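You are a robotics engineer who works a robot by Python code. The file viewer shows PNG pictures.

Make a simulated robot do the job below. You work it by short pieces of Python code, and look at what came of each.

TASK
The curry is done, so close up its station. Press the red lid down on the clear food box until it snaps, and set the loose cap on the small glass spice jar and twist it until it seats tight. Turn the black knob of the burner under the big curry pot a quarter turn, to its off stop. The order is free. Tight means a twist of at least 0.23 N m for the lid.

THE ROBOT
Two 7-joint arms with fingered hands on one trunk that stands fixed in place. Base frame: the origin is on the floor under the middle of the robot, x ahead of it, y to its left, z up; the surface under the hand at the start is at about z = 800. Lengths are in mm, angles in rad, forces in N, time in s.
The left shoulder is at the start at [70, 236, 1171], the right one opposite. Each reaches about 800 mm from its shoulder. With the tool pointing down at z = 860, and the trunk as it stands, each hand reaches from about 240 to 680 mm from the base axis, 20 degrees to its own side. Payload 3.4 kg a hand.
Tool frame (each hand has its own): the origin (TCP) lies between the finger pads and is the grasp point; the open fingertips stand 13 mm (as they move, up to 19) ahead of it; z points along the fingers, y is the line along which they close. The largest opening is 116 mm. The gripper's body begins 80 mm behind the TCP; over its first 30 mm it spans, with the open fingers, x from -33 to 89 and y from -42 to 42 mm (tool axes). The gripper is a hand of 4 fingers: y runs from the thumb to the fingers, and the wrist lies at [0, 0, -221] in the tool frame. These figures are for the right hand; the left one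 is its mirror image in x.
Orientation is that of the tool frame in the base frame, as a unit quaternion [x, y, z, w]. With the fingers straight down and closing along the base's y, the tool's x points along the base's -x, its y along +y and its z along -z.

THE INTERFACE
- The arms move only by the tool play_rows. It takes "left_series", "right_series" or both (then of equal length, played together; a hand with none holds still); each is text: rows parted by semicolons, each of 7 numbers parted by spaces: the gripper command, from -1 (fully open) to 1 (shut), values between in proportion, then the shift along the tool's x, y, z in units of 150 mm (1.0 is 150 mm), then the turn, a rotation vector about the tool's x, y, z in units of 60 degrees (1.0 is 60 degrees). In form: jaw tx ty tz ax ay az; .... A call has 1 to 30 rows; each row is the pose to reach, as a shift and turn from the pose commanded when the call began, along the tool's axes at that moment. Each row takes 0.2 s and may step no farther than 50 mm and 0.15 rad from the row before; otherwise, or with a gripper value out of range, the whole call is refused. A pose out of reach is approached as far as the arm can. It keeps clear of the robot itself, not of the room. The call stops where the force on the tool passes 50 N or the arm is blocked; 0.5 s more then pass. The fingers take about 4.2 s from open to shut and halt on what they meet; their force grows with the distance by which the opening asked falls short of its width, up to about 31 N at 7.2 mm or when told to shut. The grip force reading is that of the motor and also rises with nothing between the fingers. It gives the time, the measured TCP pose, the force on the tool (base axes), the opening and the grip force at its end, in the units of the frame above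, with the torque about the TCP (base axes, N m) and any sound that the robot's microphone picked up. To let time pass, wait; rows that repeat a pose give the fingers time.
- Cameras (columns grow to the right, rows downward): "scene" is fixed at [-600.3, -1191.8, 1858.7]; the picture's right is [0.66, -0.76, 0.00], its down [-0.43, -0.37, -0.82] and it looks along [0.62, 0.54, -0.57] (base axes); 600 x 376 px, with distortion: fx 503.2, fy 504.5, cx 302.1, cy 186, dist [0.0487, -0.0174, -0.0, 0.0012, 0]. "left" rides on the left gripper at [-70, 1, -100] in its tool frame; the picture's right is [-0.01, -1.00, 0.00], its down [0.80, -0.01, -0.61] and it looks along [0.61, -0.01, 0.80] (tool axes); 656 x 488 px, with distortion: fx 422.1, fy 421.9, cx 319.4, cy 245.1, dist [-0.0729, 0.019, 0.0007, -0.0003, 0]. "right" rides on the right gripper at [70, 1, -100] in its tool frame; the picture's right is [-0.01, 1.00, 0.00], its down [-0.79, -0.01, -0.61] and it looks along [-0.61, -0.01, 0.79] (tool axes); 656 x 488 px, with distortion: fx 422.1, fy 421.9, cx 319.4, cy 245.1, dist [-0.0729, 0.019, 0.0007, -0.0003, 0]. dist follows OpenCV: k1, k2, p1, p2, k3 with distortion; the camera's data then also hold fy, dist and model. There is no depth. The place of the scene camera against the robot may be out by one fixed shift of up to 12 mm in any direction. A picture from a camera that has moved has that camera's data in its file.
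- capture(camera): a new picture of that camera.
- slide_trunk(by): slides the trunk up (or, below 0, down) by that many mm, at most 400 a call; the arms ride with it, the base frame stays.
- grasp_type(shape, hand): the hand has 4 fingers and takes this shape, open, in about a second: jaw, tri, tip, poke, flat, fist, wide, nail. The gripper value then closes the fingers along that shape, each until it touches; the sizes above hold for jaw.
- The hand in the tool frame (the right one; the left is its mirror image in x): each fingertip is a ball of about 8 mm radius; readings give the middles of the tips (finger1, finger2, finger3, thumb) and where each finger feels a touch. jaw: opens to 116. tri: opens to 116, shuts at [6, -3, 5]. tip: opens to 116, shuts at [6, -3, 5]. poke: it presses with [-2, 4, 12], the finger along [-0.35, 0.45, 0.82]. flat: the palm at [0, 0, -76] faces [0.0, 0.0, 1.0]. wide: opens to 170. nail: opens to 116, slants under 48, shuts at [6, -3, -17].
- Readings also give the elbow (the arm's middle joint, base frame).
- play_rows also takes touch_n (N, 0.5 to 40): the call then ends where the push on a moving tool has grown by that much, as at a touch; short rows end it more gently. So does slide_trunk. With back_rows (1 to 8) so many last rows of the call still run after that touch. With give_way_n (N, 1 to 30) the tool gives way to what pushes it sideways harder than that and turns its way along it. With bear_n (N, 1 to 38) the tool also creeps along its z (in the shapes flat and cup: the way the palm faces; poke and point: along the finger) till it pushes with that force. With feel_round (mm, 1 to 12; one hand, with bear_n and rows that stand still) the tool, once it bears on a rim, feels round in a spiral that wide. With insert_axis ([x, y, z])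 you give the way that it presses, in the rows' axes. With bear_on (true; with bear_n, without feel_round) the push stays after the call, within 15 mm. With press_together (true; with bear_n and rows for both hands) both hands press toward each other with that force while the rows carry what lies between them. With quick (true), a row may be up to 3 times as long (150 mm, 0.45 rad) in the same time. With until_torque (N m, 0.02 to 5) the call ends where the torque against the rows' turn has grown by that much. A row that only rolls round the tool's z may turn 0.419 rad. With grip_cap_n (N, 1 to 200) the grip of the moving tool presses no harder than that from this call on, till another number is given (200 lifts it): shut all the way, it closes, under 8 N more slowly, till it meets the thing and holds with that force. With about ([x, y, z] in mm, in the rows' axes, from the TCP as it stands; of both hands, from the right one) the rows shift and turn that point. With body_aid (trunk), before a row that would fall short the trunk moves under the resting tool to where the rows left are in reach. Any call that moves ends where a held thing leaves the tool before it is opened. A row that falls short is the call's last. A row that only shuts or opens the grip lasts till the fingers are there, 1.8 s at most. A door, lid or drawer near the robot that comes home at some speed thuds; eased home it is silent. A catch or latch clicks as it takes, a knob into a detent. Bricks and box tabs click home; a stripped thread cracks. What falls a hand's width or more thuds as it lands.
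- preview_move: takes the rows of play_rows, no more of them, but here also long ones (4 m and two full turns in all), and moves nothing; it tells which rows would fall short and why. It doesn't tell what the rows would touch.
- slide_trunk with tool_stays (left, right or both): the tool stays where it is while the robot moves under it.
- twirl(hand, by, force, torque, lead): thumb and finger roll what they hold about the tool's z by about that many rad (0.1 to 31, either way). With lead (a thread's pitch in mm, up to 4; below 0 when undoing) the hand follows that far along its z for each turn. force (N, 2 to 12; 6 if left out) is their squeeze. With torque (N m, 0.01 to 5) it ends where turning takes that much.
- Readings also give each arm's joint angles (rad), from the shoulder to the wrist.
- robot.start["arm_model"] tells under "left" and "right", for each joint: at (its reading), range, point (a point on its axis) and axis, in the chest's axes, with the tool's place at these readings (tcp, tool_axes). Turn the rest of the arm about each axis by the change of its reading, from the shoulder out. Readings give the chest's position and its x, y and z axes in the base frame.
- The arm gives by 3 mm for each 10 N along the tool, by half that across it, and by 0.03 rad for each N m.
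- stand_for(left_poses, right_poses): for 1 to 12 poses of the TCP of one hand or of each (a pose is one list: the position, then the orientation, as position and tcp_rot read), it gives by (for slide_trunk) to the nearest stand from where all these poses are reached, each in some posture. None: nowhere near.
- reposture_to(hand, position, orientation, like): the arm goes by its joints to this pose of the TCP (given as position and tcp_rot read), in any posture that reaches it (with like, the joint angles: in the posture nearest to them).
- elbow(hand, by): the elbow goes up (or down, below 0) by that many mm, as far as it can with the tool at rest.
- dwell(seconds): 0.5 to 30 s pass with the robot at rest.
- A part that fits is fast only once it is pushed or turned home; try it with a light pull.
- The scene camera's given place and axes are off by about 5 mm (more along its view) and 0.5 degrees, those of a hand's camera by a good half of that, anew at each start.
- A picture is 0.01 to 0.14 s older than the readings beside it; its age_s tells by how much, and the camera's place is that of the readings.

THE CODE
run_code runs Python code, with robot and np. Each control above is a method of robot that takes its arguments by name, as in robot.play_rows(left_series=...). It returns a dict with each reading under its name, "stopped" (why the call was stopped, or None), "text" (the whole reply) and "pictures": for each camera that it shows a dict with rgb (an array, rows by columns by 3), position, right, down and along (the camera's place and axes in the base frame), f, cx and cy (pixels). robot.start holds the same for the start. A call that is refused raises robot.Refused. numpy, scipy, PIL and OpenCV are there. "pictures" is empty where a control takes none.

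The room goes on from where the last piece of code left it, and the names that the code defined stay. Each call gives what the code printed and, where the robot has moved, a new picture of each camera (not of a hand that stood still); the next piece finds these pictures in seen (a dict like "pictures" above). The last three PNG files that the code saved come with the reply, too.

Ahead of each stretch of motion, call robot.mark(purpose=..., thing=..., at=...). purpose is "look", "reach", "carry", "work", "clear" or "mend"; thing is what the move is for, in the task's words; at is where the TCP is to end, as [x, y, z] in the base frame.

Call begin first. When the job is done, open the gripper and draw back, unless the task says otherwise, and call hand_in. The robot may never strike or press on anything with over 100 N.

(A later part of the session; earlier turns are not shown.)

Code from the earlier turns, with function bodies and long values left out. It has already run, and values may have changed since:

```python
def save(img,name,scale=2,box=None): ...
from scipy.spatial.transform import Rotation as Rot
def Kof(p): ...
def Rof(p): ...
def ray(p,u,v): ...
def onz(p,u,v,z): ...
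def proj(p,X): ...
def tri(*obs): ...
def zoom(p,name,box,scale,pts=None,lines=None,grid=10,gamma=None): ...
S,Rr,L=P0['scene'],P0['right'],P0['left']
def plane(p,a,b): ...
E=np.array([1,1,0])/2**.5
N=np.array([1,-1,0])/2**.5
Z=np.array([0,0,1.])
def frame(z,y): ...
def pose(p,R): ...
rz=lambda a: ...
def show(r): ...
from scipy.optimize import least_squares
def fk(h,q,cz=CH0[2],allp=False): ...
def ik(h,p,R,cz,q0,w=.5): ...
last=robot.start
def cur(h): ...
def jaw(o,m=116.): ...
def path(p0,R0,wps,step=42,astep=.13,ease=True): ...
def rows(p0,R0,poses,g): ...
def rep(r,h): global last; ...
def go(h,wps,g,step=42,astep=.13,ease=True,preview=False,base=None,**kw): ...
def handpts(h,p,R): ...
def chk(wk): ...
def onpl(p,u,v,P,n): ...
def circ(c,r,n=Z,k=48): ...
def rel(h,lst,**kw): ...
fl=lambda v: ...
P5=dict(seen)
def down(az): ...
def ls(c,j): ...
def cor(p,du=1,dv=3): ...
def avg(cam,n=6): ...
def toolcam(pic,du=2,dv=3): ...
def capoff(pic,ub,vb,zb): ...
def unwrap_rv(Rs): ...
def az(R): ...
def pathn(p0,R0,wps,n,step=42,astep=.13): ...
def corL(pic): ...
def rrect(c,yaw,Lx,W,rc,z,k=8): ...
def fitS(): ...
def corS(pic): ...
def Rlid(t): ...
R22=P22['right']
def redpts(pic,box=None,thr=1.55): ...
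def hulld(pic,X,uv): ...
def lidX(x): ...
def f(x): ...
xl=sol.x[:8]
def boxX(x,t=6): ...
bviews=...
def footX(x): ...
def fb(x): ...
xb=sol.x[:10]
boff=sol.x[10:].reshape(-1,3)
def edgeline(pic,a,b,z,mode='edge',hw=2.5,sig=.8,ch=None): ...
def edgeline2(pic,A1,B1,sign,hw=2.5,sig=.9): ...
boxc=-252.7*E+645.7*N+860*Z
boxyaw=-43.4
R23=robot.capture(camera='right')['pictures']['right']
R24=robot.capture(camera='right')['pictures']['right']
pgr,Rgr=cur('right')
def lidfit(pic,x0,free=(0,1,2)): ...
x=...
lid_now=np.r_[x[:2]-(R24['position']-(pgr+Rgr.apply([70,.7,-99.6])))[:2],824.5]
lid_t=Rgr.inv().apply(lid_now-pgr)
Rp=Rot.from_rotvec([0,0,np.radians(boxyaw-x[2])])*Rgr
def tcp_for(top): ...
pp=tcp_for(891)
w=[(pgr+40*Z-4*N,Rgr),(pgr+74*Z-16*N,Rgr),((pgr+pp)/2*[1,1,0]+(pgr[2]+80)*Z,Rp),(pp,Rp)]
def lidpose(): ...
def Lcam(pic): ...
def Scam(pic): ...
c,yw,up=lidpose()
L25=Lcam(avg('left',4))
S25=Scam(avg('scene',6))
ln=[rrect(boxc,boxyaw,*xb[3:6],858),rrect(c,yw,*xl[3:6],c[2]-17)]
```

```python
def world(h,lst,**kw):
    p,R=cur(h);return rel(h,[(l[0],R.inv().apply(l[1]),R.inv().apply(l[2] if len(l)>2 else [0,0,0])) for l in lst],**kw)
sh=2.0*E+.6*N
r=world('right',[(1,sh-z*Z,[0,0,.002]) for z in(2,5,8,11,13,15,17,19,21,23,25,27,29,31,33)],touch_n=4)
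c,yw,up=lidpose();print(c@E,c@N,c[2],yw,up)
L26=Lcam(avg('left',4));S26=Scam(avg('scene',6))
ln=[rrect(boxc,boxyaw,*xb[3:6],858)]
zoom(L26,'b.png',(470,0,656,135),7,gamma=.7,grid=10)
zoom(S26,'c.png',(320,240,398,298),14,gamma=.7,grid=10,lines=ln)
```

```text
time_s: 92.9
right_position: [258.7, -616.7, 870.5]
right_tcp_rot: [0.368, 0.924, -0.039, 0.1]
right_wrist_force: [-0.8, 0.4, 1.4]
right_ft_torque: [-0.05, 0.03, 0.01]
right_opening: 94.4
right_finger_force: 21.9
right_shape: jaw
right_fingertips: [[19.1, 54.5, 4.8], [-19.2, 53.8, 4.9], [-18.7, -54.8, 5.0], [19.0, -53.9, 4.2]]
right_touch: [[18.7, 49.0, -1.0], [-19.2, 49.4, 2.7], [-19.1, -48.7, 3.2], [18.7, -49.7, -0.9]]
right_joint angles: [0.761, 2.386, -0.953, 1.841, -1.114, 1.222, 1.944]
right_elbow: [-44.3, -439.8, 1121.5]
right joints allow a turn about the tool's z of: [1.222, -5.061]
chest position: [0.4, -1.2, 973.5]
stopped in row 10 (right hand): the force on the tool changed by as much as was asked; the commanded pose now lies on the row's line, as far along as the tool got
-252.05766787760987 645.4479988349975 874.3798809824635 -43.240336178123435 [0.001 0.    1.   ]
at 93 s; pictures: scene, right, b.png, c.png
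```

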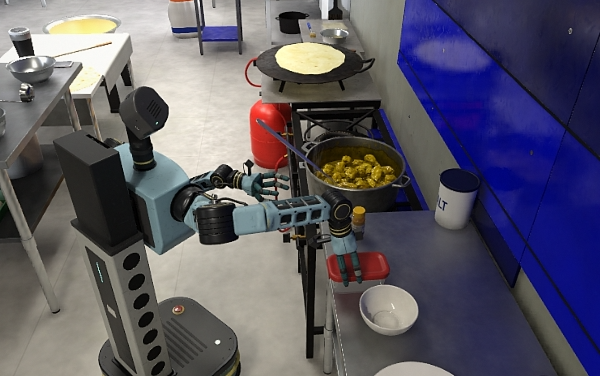

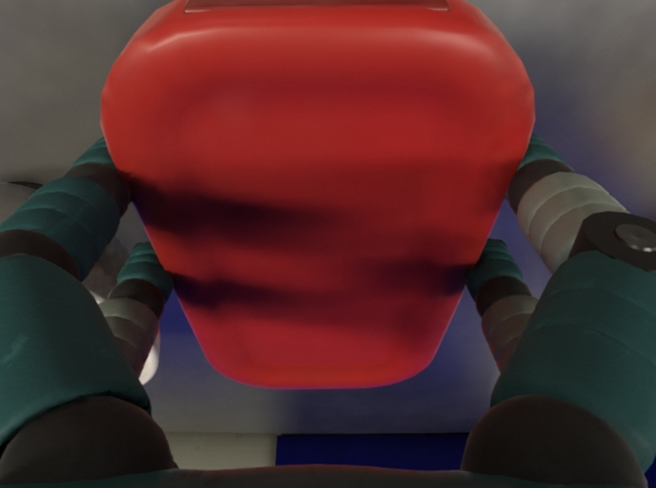

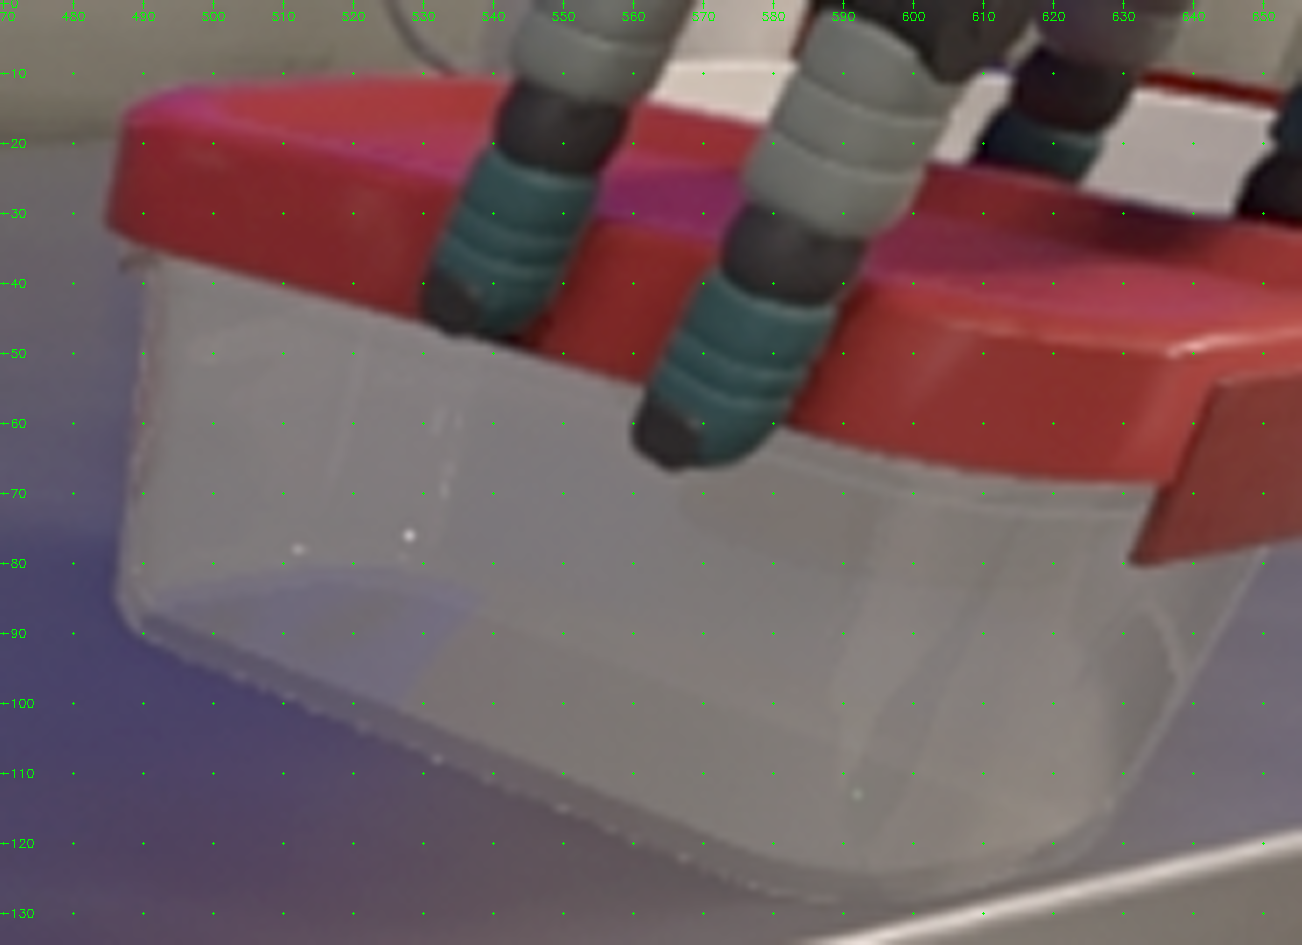

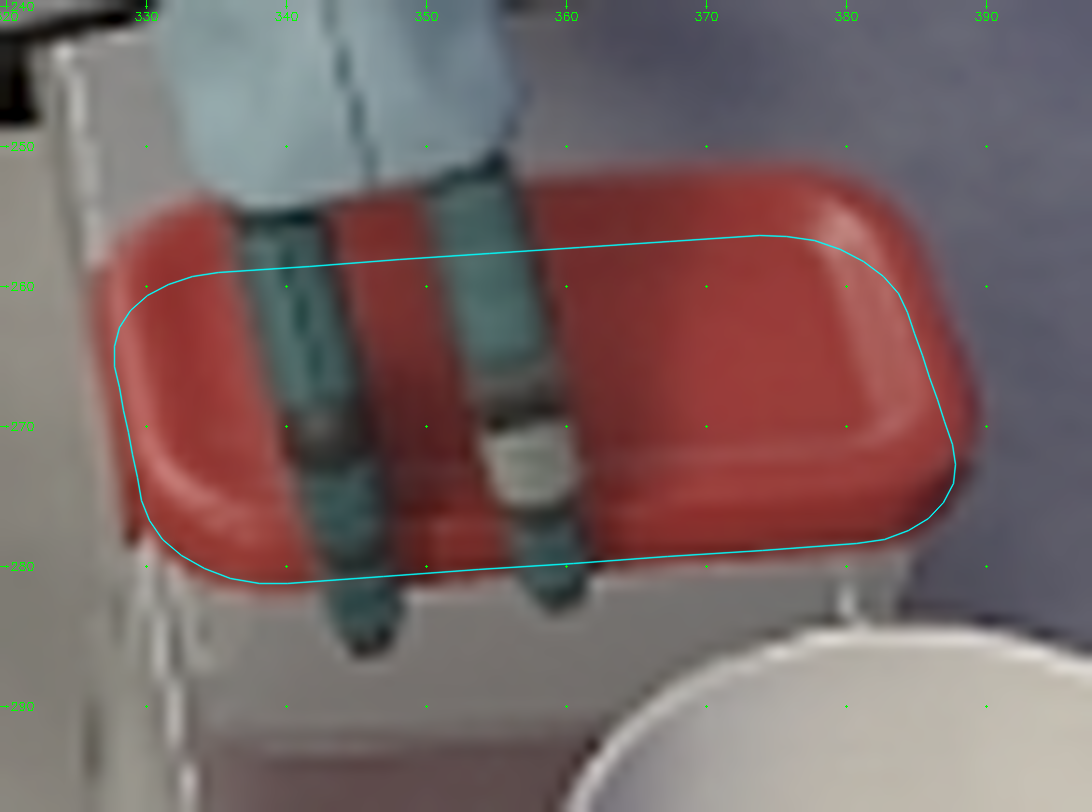

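```python
robot.mark(purpose='work',thing='red lid',at=fl(tcp_for(864)))
r=world('right',[(1,-z*Z) for z in(1.5,3,4.5,4.5,4.5)])
def cop(r):
    p,R=cur('right');F=np.array(r.get('right_mean force',r['right_wrist_force']));F1=np.array(r['right_wrist_force']);T=np.array(r['right_ft_torque']);h=860-p[2]
    q=p+np.array([(h*F1[0]-T[1])/F1[2],(T[0]+h*F1[1])/F1[2],h]);print('bears at E,N from the box centre',round((q-boxc)@E),round((q-boxc)@N),'F',F1)
cop(r);c,yw,up=lidpose();print(c@E,c@N,c[2],yw,up)
L27=Lcam(avg('left',4))
zoom(L27,'b.png',(470,0,656,135),7,gamma=.7,grid=10)
```

```text
time_s: 94.0
right_position: [259.8, -615.9, 870.3]
right_tcp_rot: [0.368, 0.924, -0.043, 0.099]
right_wrist_force: [1.5, -0.2, 8.7]
right_mean force: [0.22, -0.41, 8.25]
right_ft_torque: [-0.19, 0.19, 0.02]
right_opening: 94.2
right_finger_force: 22.5
right_shape: jaw
right_fingertips: [[19.1, 54.5, 4.8], [-19.2, 53.8, 4.9], [-18.7, -54.8, 5.0], [19.0, -53.9, 4.2]]
right_touch: [[18.9, 48.9, -2.3], [-19.0, 48.0, 3.8], [-19.7, -48.3, 1.3], [18.4, -48.4, 0.1]]
right_joint angles: [0.759, 2.384, -0.956, 1.843, -1.119, 1.216, 1.946]
right_elbow: [-44.3, -439.8, 1121.5]
right joints allow a turn about the tool's z of: [1.222, -5.061]
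chest position: [1.0, -1.4, 974.9]
bears at E,N from the box centre 0 -28 F [ 1.5 -0.2  8.7]
-250.7058770913175 645.6559607432997 874.2058868506949 -43.29070272267644 [0.006 0.007 1.   ]
at 94 s; pictures: scene, left, b.png
```

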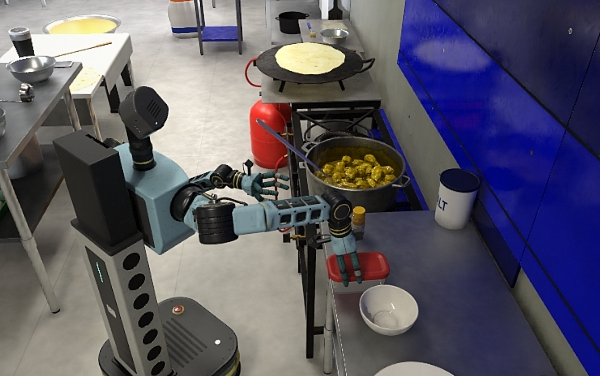

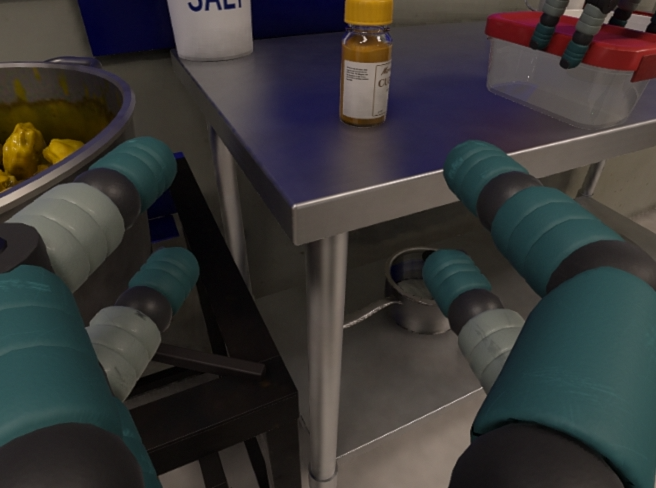

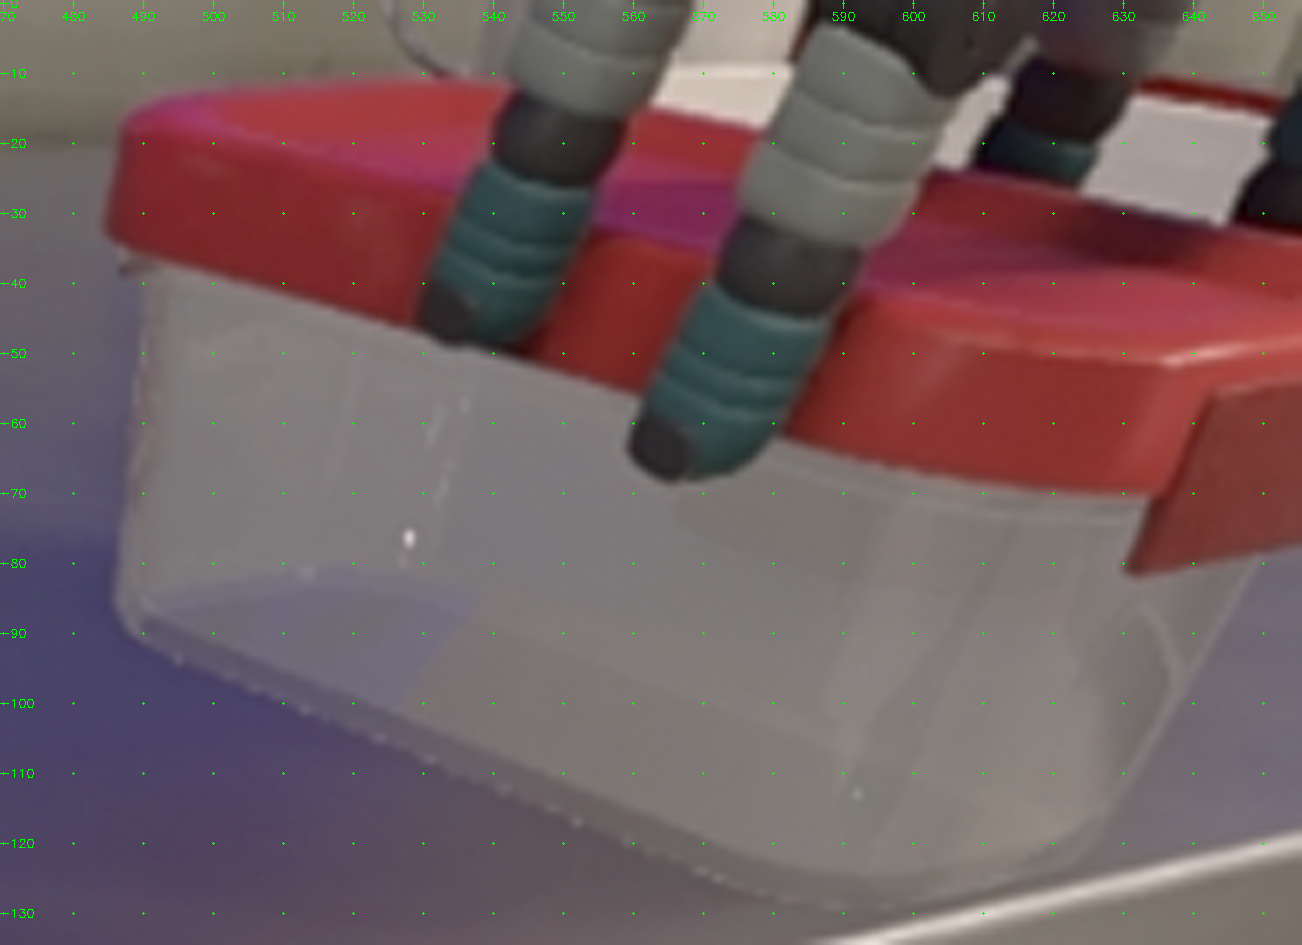

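```python
def cop(r):
    p,R=cur('right');F1=np.array(r['right_wrist_force']);T=1000*np.array(r['right_ft_torque']);h=860-p[2]
    q=p+np.array([(h*F1[0]-T[1])/F1[2],(T[0]+h*F1[1])/F1[2],h]);print('bears at E,N from the box centre',round((q-boxc)@E),round((q-boxc)@N),'F',F1)
sh=-1.7*E+.6*N
r=world('right',[(1,5*Z),(1,sh+7*Z)])
r=world('right',[(1,-z*Z) for z in(1.5,3,4.5,6,8,10,12,14,16,18)],touch_n=6)
cop(r);c,yw,up=lidpose();print(c@E,c@N,c[2],yw,up)
L28=Lcam(avg('left',4))
zoom(L28,'b.png',(470,0,656,135),7,gamma=.7,grid=10)
```

```text
time_s: 94.9
right_position: [258.5, -618.3, 873.9]
right_tcp_rot: [0.369, 0.923, -0.038, 0.099]
right_wrist_force: [0.2, 0.0, -0.3]
right_ft_torque: [-0.02, 0.02, -0.03]
right_opening: 94.2
right_finger_force: 22.4
right_shape: jaw
right_fingertips: [[19.1, 54.5, 4.8], [-19.2, 53.8, 4.9], [-18.7, -54.8, 5.0], [19.0, -53.9, 4.2]]
right_touch: [[19.0, 49.8, -1.0], [-18.7, 49.6, 3.1], [-18.8, -49.5, 3.0], [19.5, -49.5, 0.5]]
right_joint angles: [0.763, 2.388, -0.951, 1.831, -1.107, 1.23, 1.934]
right_elbow: [-44.5, -442.1, 1119.8]
right joints allow a turn about the tool's z of: [1.222, -5.061]
chest position: [0.5, -1.8, 975.3]
time_s: 97.1
right_position: [259.0, -617.7, 867.4]
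right_tcp_rot: [0.369, 0.922, -0.038, 0.108]
right_wrist_force: [0.2, 0.5, 2.5]
right_ft_torque: [-0.09, -0.28, -0.01]
right_opening: 94.2
right_finger_force: 21.5
right_shape: jaw
right_fingertips: [[19.1, 54.5, 4.8], [-19.2, 53.8, 4.9], [-18.7, -54.8, 5.0], [19.0, -53.9, 4.2]]
right_touch: [[19.3, 49.1, -0.2], [-19.3, 48.8, 2.0], [-18.2, -48.9, 1.9], [18.5, -48.3, -0.6]]
right_joint angles: [0.771, 2.393, -0.977, 1.855, -1.115, 1.19, 1.943]
right_elbow: [-46.8, -439.5, 1114.8]
right joints allow a turn about the tool's z of: [1.222, -5.061]
chest position: [0.3, -1.4, 975.3]
stopped in row 8 (right hand): the force on the tool changed by as much as was asked; the commanded pose now lies on the row's line, as far along as the tool got
bears at E,N from the box centre 51 80 F [0.2 0.5 2.5]
-252.6531344697498 646.3122685537468 871.6621874581972 -43.38632277651535 [-0.015  0.004  1.   ]
at 97 s; pictures: scene, right, b.png
```

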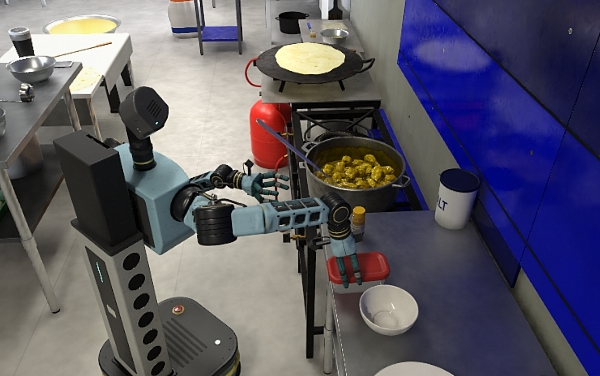

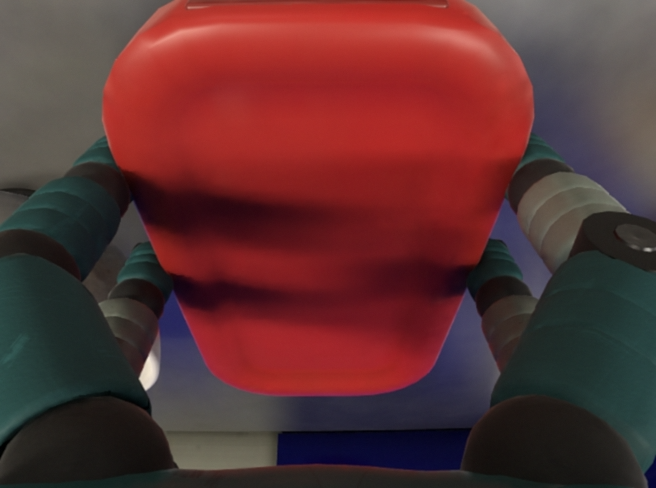

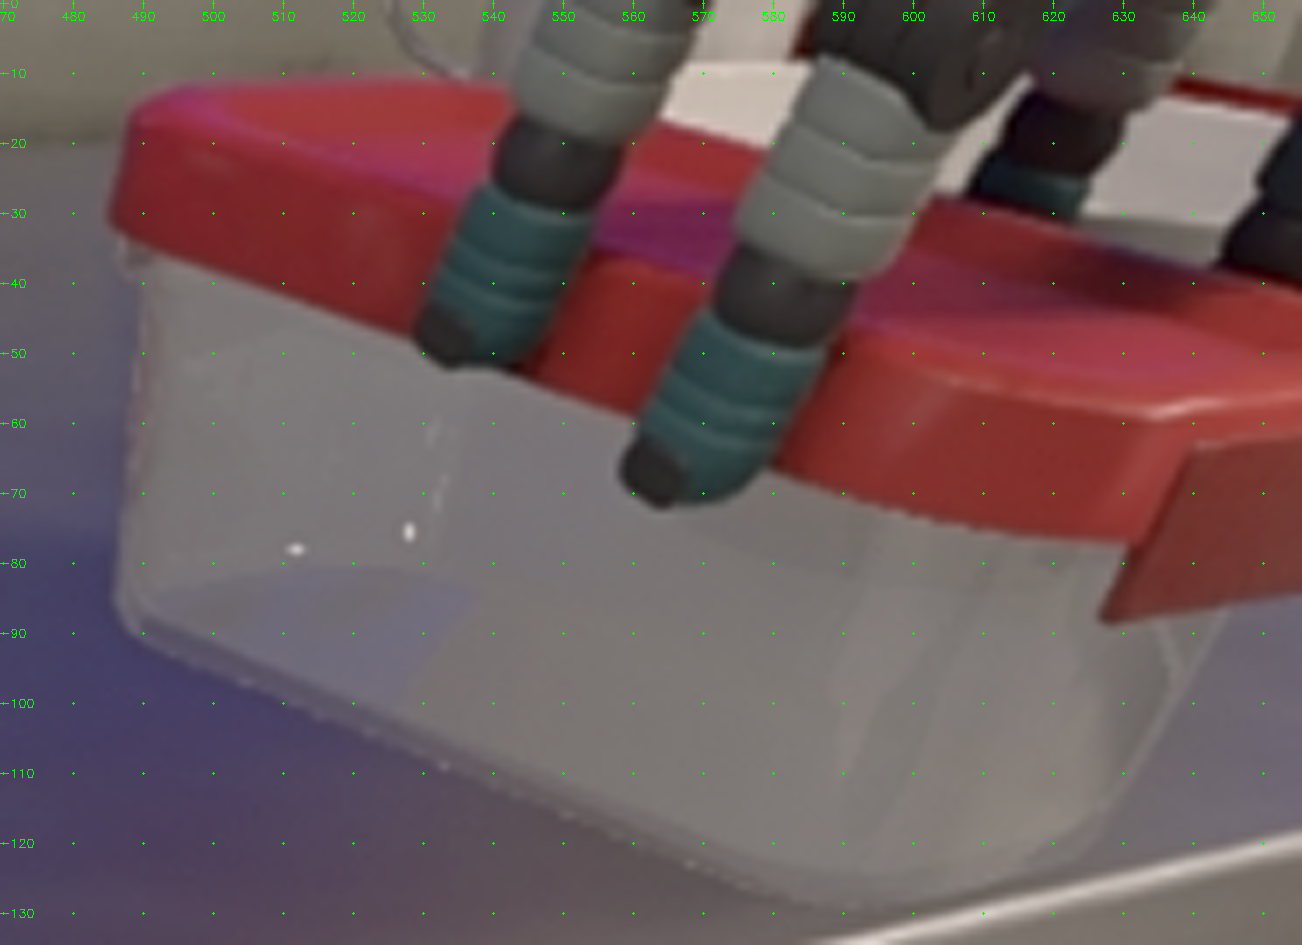

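```python
sh=2.2*N+.4*E
r=world('right',[(1,2*Z),(1,sh*.5+3.5*Z,[0,0,.003]),(1,sh+3.5*Z,[0,0,.006])])
# pitch the far end down again (about -E... sign checked below)
ax=np.cross(Z,N);print(Rot.from_rotvec(ax*.03).apply(N))
r=world('right',[(1,-z*Z,ax*a) for z,a in[(1.5,.008),(3,.016),(4.5,.024),(6,.028),(8,.028),(10,.028),(12,.028),(14,.028)]],touch_n=5)
cop(r);c,yw,up=lidpose();print(c@E,c@N,c[2],yw,up)
L29=Lcam(avg('left',4))
zoom(L29,'b.png',(470,0,656,135),7,gamma=.7,grid=10)
```

```text
time_s: 98.1
right_position: [260.3, -620.2, 868.2]
right_tcp_rot: [0.368, 0.924, -0.037, 0.101]
right_wrist_force: [-0.3, 1.2, -0.1]
right_ft_torque: [0.05, -0.02, 0.02]
right_opening: 94.2
right_finger_force: 22.4
right_shape: jaw
right_fingertips: [[19.1, 54.5, 4.8], [-19.2, 53.8, 4.9], [-18.7, -54.8, 5.0], [19.0, -53.9, 4.2]]
right_touch: [[19.6, 49.0, -1.4], [-19.3, 49.4, 3.0], [-19.1, -48.7, 2.7], [19.5, -49.2, 0.2]]
right_joint angles: [0.761, 2.384, -0.965, 1.838, -1.112, 1.208, 1.937]
right_elbow: [-44.4, -443.9, 1119.2]
right joints allow a turn about the tool's z of: [1.222, -4.887]
chest position: [0.6, -1.9, 975.3]
[ 0.707 -0.707 -0.03 ]
time_s: 100.0
right_position: [260.1, -618.4, 862.4]
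right_tcp_rot: [0.368, 0.924, -0.034, 0.092]
right_wrist_force: [-0.8, 1.1, 2.0]
right_ft_torque: [-0.1, -0.07, 0.01]
right_opening: 94.2
right_finger_force: 22.1
right_shape: jaw
right_fingertips: [[19.1, 54.5, 4.8], [-19.2, 53.8, 4.9], [-18.7, -54.8, 5.0], [19.0, -53.9, 4.2]]
right_touch: [[19.2, 49.8, -0.9], [-19.0, 48.9, 1.6], [-19.0, -48.8, 2.8], [18.7, -49.1, 0.9]]
right_joint angles: [0.744, 2.367, -0.965, 1.82, -1.107, 1.218, 1.934]
right_elbow: [-37.8, -443.1, 1116.8]
right joints allow a turn about the tool's z of: [1.222, -4.887]
chest position: [0.4, -1.6, 975.3]
stopped in row 7 (right hand): the force on the tool changed by as much as was asked; the commanded pose now lies on the row's line, as far along as the tool got
bears at E,N from the box centre -12 37 F [-0.8  1.1  2. ]
-252.27018865974395 647.707079033793 865.7916608787973 -43.21683259547363 [ 0.012 -0.015  1.   ]
at 100 s; pictures: scene, right, b.png
```

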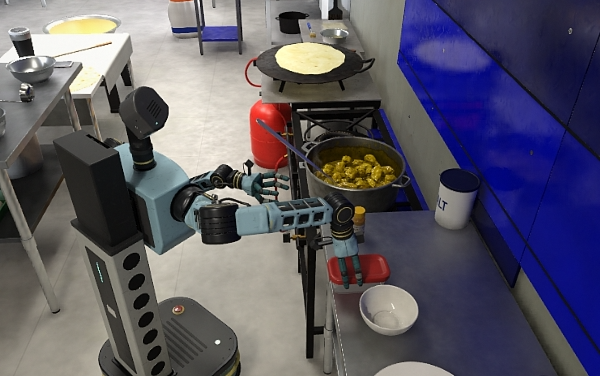

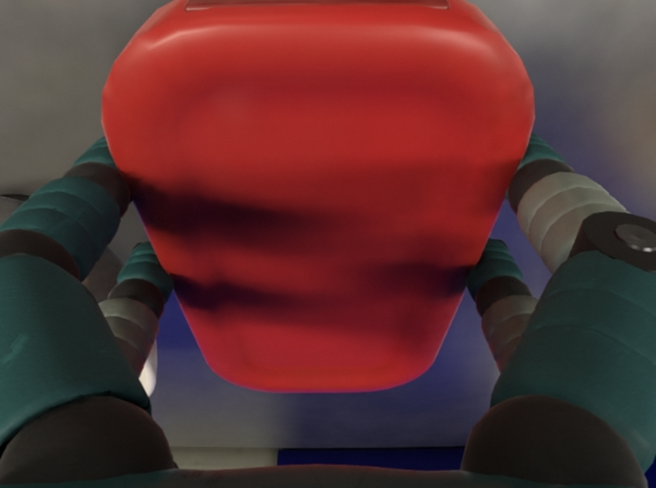

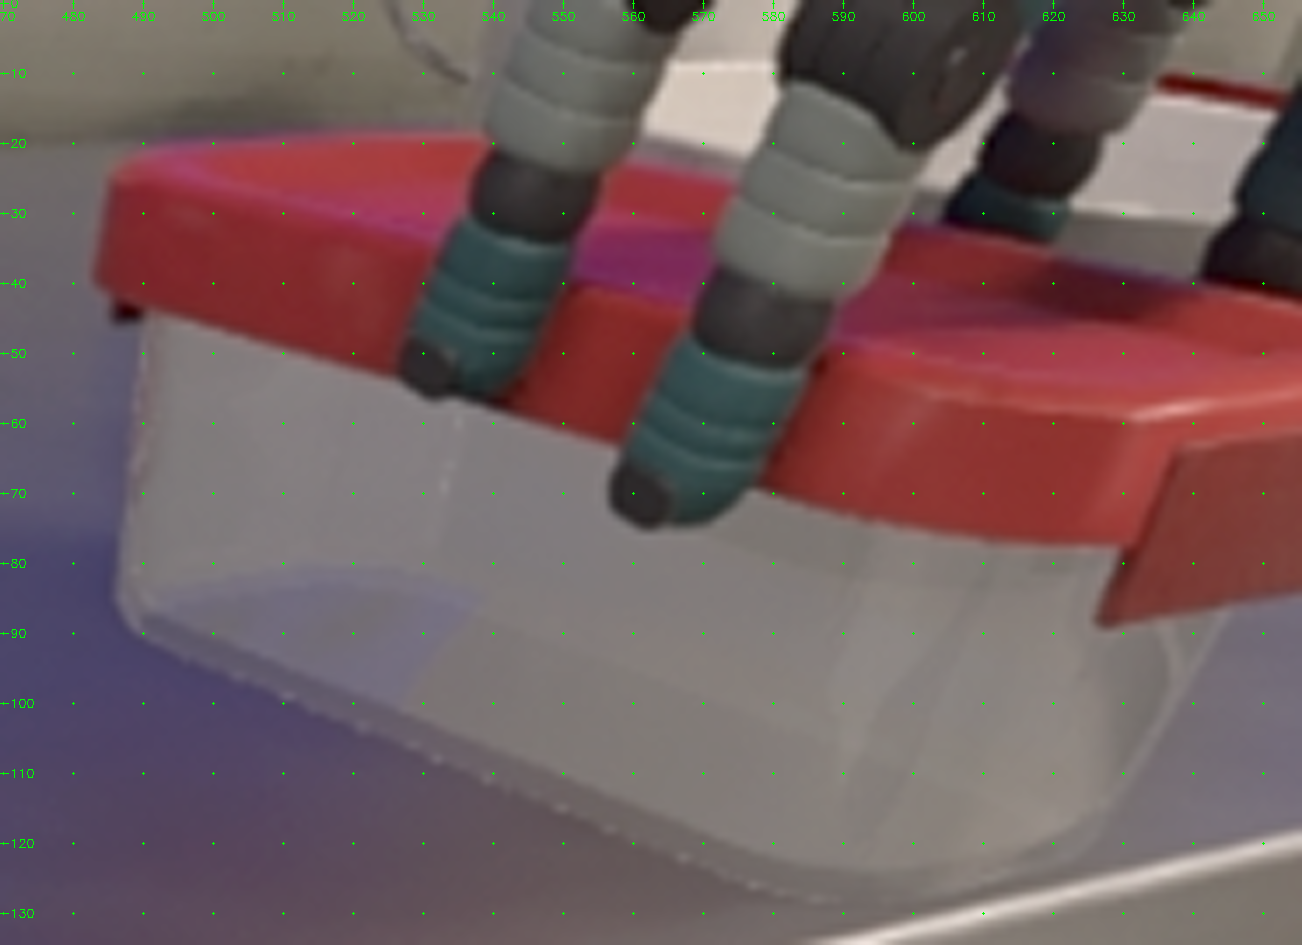

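```python
r=world('right',[(1,-z*Z) for z in(0,2,4,6,8,10,12,14,16,17,18)],touch_n=34,grip_cap_n=31)
cop(r);c,yw,up=lidpose();print(c@E,c@N,c[2],yw,up)
L30=Lcam(avg('left',4))
zoom(L30,'b.png',(470,0,656,135),7,gamma=.7,grid=10)
```

```text
time_s: 102.4
right_position: [259.1, -618.8, 859.8]
right_tcp_rot: [0.369, 0.924, -0.036, 0.095]
right_wrist_force: [2.4, -2.4, 31.9]
right_ft_torque: [0.08, 0.04, -0.03]
right_opening: 93.0
right_finger_force: 30.8
right_shape: jaw
right_fingertips: [[19.1, 54.5, 4.8], [-18.9, 53.3, 5.3], [-19.8, -52.8, 5.0], [19.7, -53.4, 4.4]]
right_touch: [[19.1, 50.2, -1.1], [-18.7, 49.4, 2.1], [-18.9, -48.8, 2.2], [19.0, -49.8, 0.7]]
right_joint angles: [0.742, 2.361, -0.981, 1.82, -1.112, 1.196, 1.932]
right_elbow: [-38.8, -443.8, 1115.2]
right joints allow a turn about the tool's z of: [1.222, -4.887]
chest position: [-0.3, 3.0, 973.8]
heard: snap
bears at E,N from the box centre -1 -28 F [ 2.4 -2.4 31.9]
-253.30959284552338 647.2606530003108 863.375339656256 -43.33336248765273 [ 0.008 -0.009  1.   ]
at 102 s; pictures: scene, left, b.png
```

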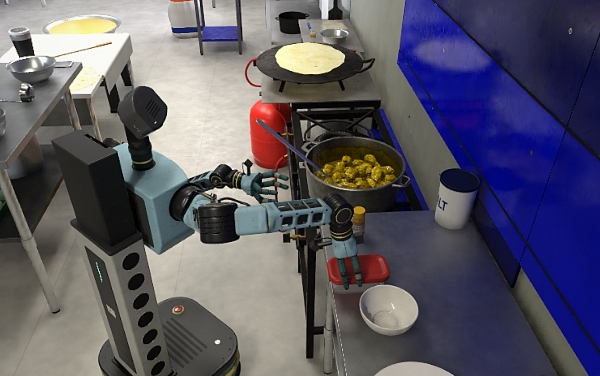

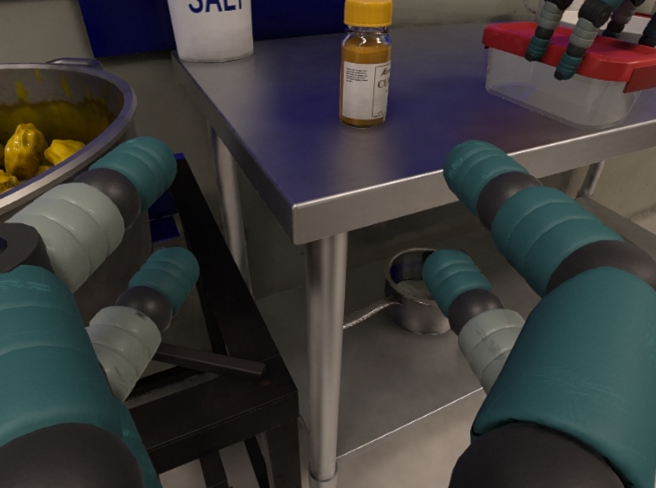

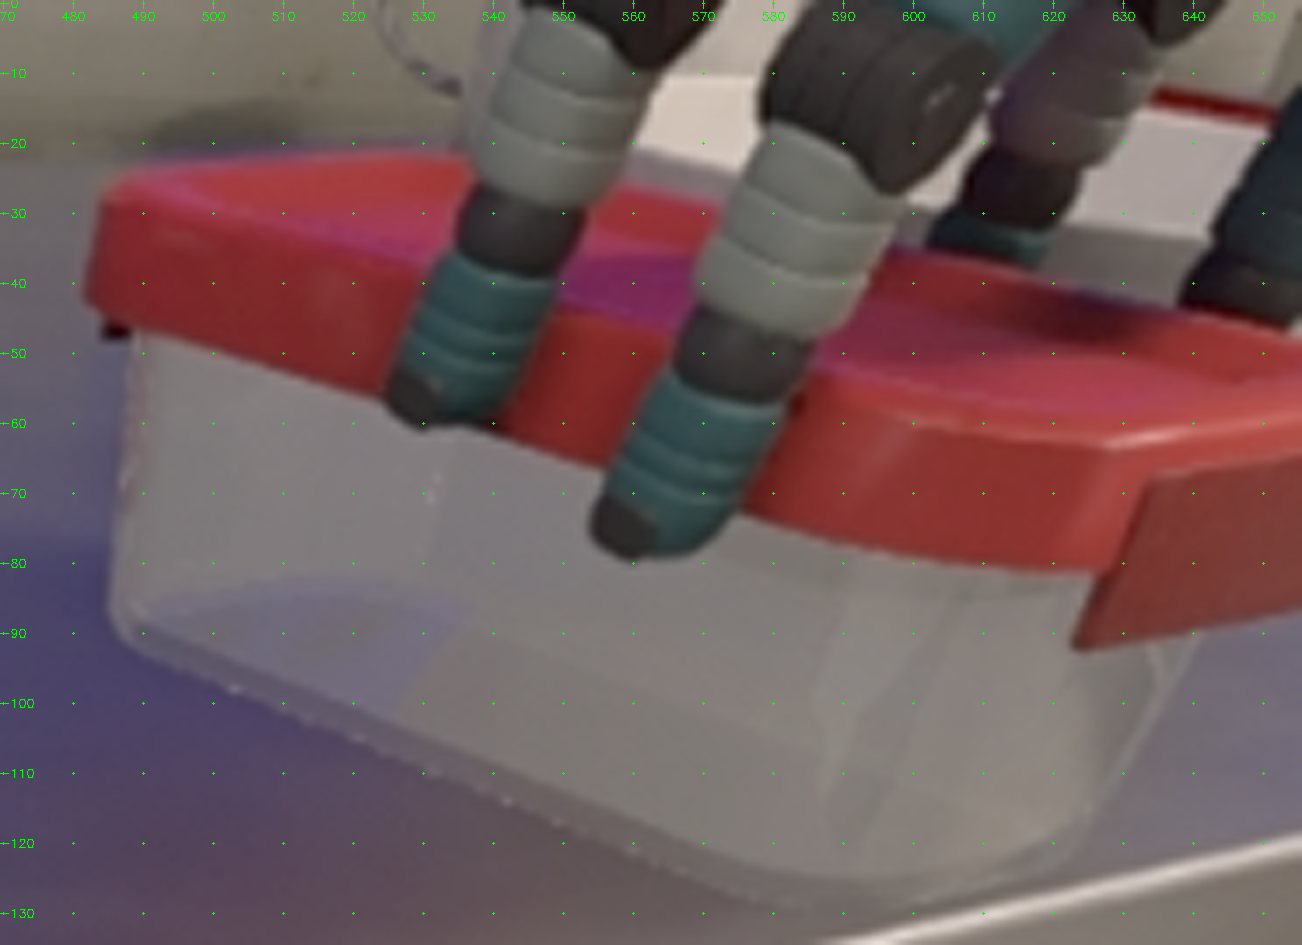

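```python
r=world('right',[(1,z*Z) for z in(5,11,16,20,24)])
c,yw,up=lidpose();print(c@E,c@N,c[2],yw,up)
L31=Lcam(avg('left',4))
zoom(L31,'b.png',(470,0,656,135),7,gamma=.7,grid=10)
```

```text
time_s: 104.2
right_position: [261.0, -619.5, 868.5]
right_tcp_rot: [0.368, 0.925, -0.033, 0.089]
right_wrist_force: [-0.2, -0.5, -1.3]
right_ft_torque: [0.03, 0.04, -0.01]
right_opening: 93.1
right_finger_force: 31.2
right_shape: jaw
right_fingertips: [[19.1, 54.5, 4.8], [-18.9, 53.3, 5.3], [-19.8, -52.8, 5.0], [19.7, -53.4, 4.4]]
right_touch: [[18.4, 49.2, -1.5], [-19.6, 49.1, 2.4], [-19.8, -49.0, 3.1], [19.1, -49.2, -0.4]]
right_joint angles: [0.735, 2.37, -0.946, 1.806, -1.093, 1.234, 1.927]
right_elbow: [-38.3, -442.0, 1117.9]
right joints allow a turn about the tool's z of: [1.222, -4.887]
chest position: [1.7, -2.7, 974.8]
-252.39057790980252 649.1418280585362 871.7199169877821 -43.17631389335336 [ 0.017 -0.019  1.   ]
at 104 s; pictures: scene, right, left, b.png
```

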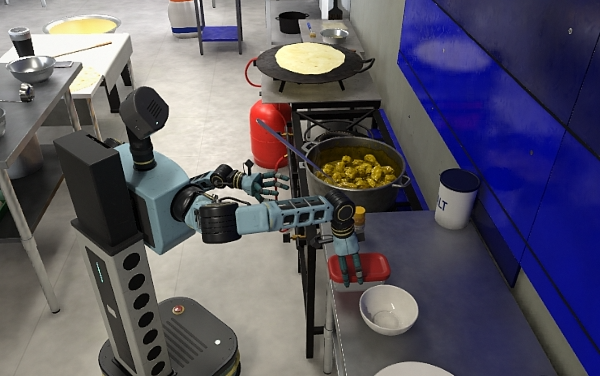

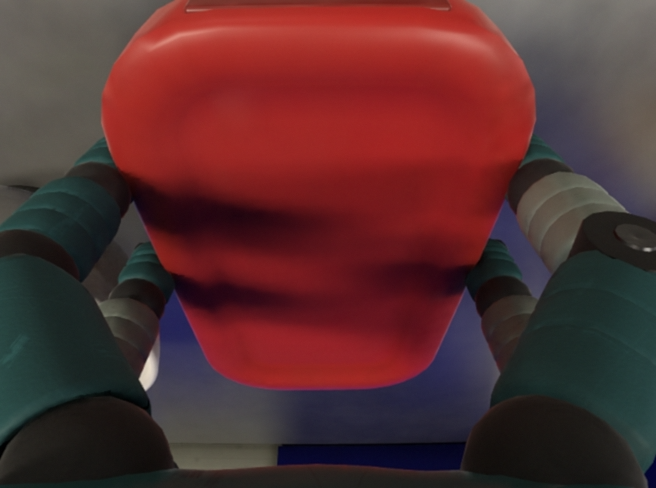

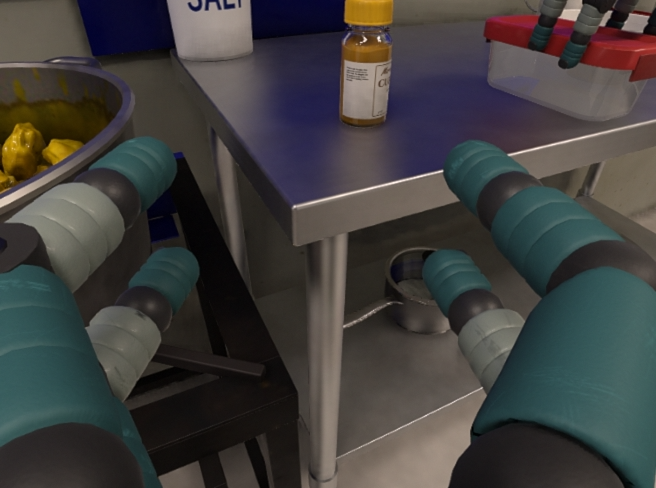

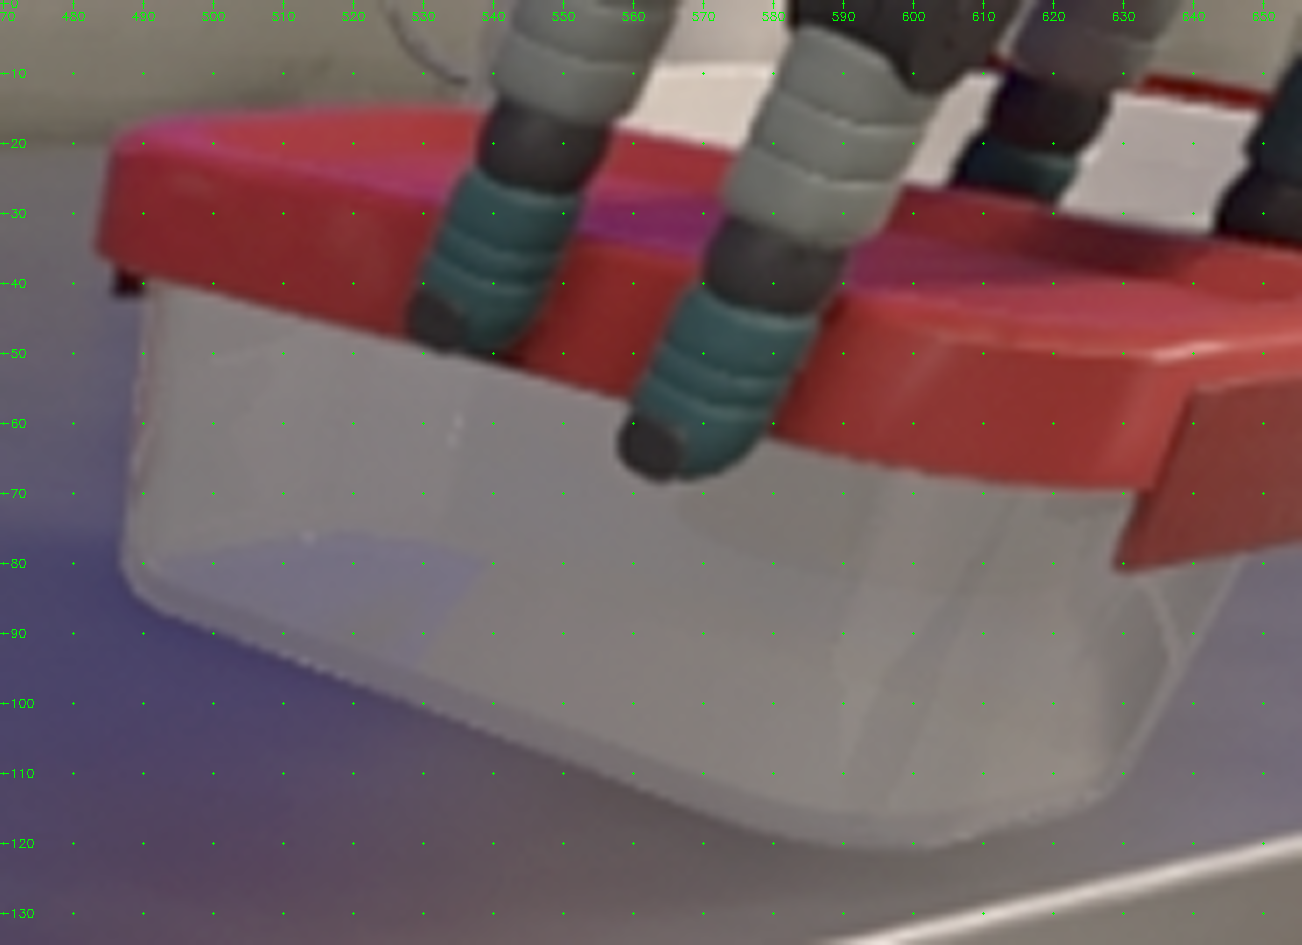

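```python
p,R=cur('right')
robot.mark(purpose='carry',thing='clear food box with its red lid',at=fl(p-7*Z))
r=world('right',[(1,-z*Z,-ax*a) for z,a in[(2,.012),(4,.024),(5.5,.024),(7,.024),(8.5,.024),(10,.024),(11.5,.024)]],touch_n=3)
p,R=cur('right')
if p[2]<864:
    robot.mark(purpose='clear',thing='red lid',at=fl(p+130*Z-25*N))
    r=world('right',[(-1,z*Z-n_*N) for z,n_ in[(0,0),(10,0),(32,2),(64,9),(96,17),(119,23),(130,25)]])
L32=Lcam(avg('left',3));S32=Scam(avg('scene',4))
zoom(L32,'b.png',(320,0,656,140),4,gamma=.7,grid=0)
save(np.hstack([S['rgb'][110:376,240:500],S32['rgb'][110:376,240:500]]),'c.png',3)
```

```text
time_s: 106.1
right_position: [261.8, -618.2, 862.2]
right_tcp_rot: [0.366, 0.924, -0.037, 0.099]
right_wrist_force: [1.2, -0.1, 0.0]
right_ft_torque: [0.01, 0.03, 0.02]
right_opening: 93.0
right_finger_force: 31.2
right_shape: jaw
right_fingertips: [[19.1, 54.5, 4.8], [-18.9, 53.3, 5.3], [-19.8, -52.8, 5.0], [19.7, -53.4, 4.4]]
right_touch: [[18.6, 49.3, -0.9], [-18.7, 48.8, 2.9], [-18.5, -49.0, 3.8], [19.5, -49.0, -0.2]]
right_joint angles: [0.744, 2.377, -0.972, 1.836, -1.11, 1.192, 1.934]
right_elbow: [-41.3, -440.5, 1122.3]
right joints allow a turn about the tool's z of: [1.222, -5.061]
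chest position: [1.7, -2.5, 974.8]
stopped in row 7 (right hand): the force on the tool changed by as much as was asked; the commanded pose now lies on the row's line, as far along as the tool got
time_s: 109.0
right_position: [244.0, -600.1, 992.2]
right_tcp_rot: [0.367, 0.924, -0.039, 0.1]
right_wrist_force: [-0.1, 0.0, -0.8]
right_ft_torque: [0.02, 0.03, 0.02]
right_opening: 115.6
right_finger_force: 0.0
right_shape: jaw
right_fingertips: [[18.5, 66.0, 4.4], [-19.2, 66.0, 5.2], [-19.3, -65.7, 4.7], [18.0, -66.6, 5.1]]
right_joint angles: [0.853, 2.358, -0.635, 1.677, -1.105, 1.653, 1.944]
right_elbow: [-52.8, -442.0, 1110.6]
right joints allow a turn about the tool's z of: [1.047, -5.061]
chest position: [1.2, -2.0, 973.2]
at 109 s; pictures: scene, right, b.png, c.png
```

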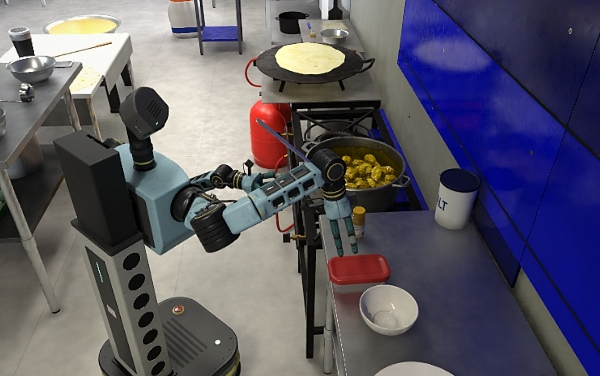

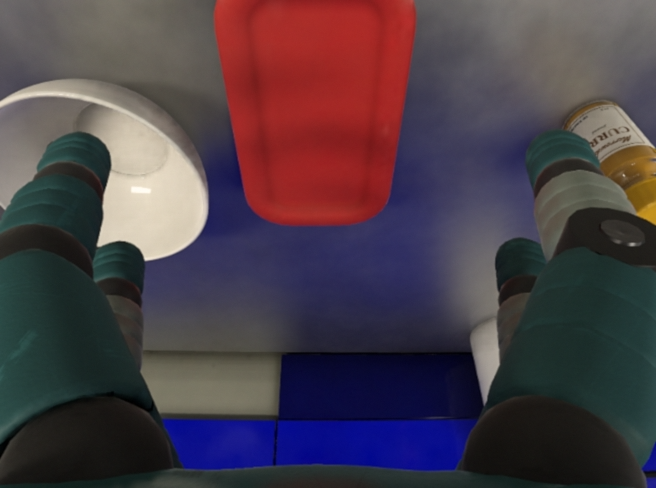

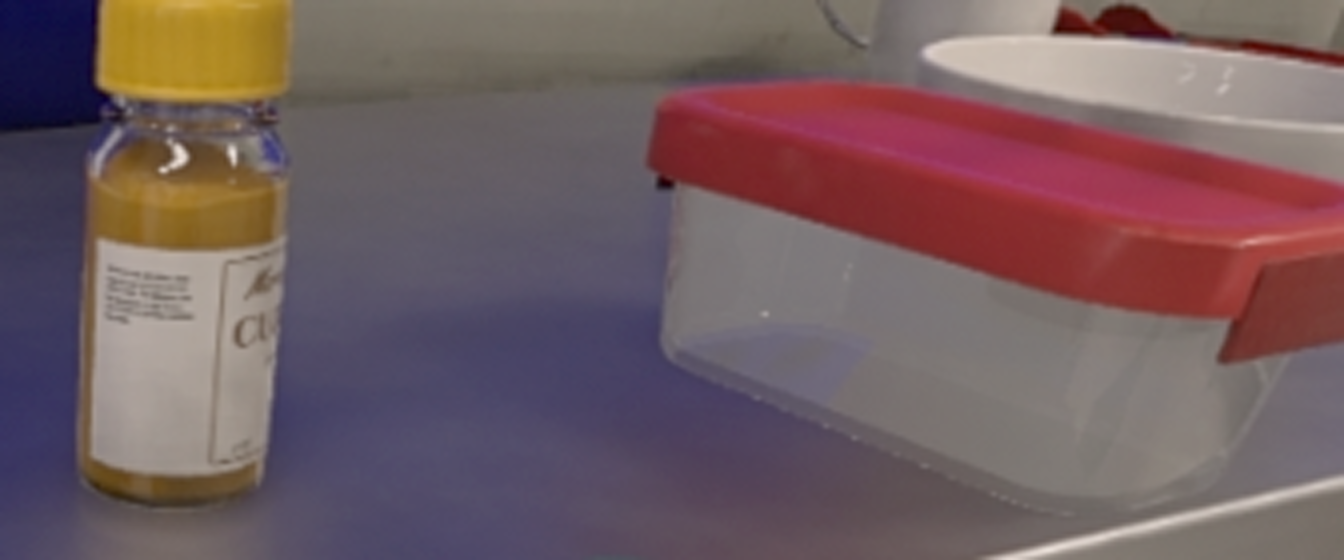

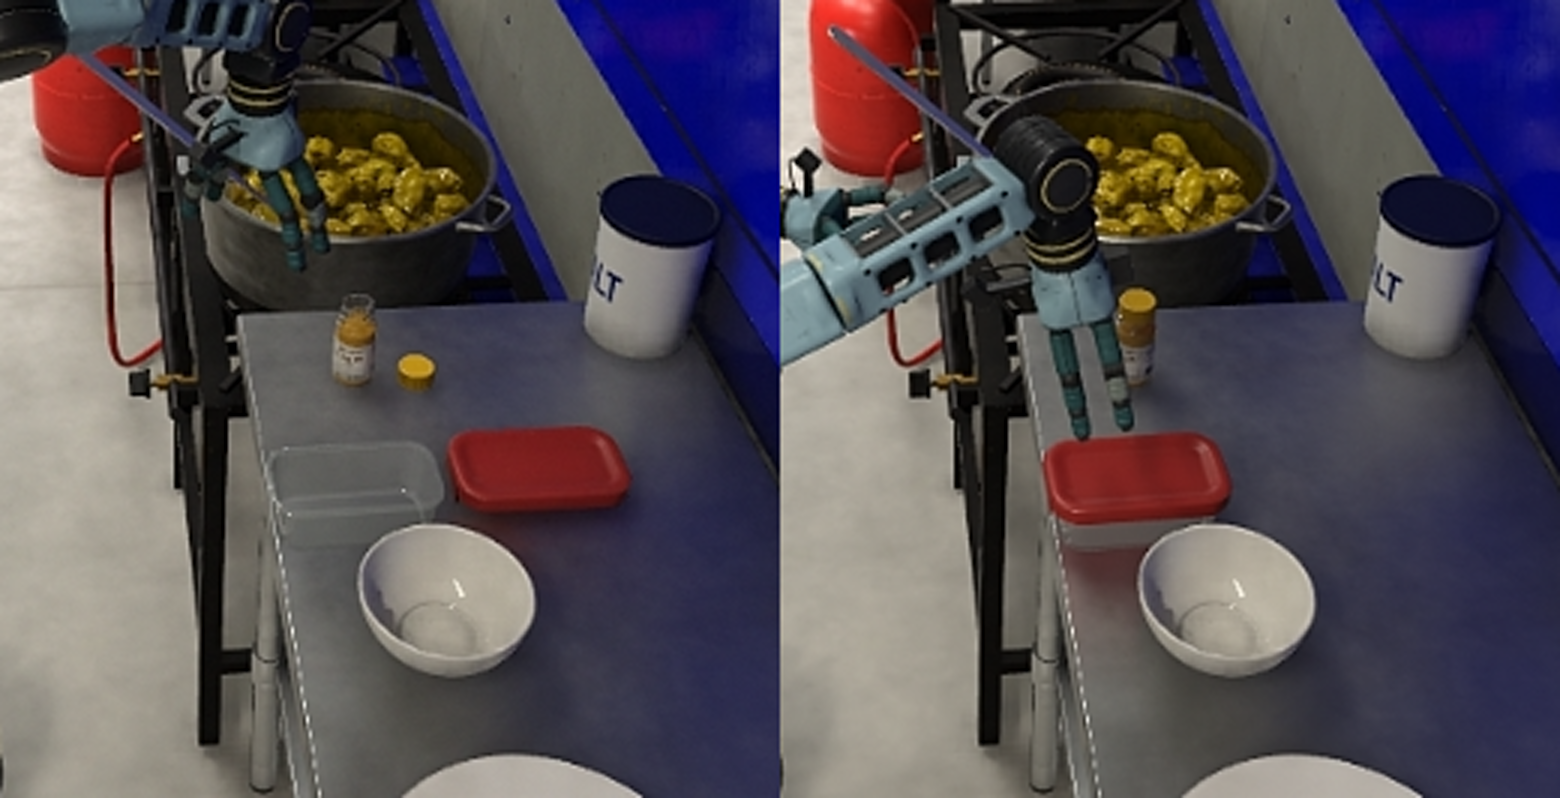

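```python
a=np.hstack([x['rgb'][226:249,276:302] for x in(S,P5['scene'],S32)]);save((255*(a/255.)**.6).astype(np.uint8),'a.png',16)
print(last['left_opening'],last['right_opening'],last['left_position'],last['right_position'])
```

```text
72.6 115.6 [397.2, -228.8, 875.8] [244.0, -600.1, 992.2]
at 109 s; pictures: a.png
```

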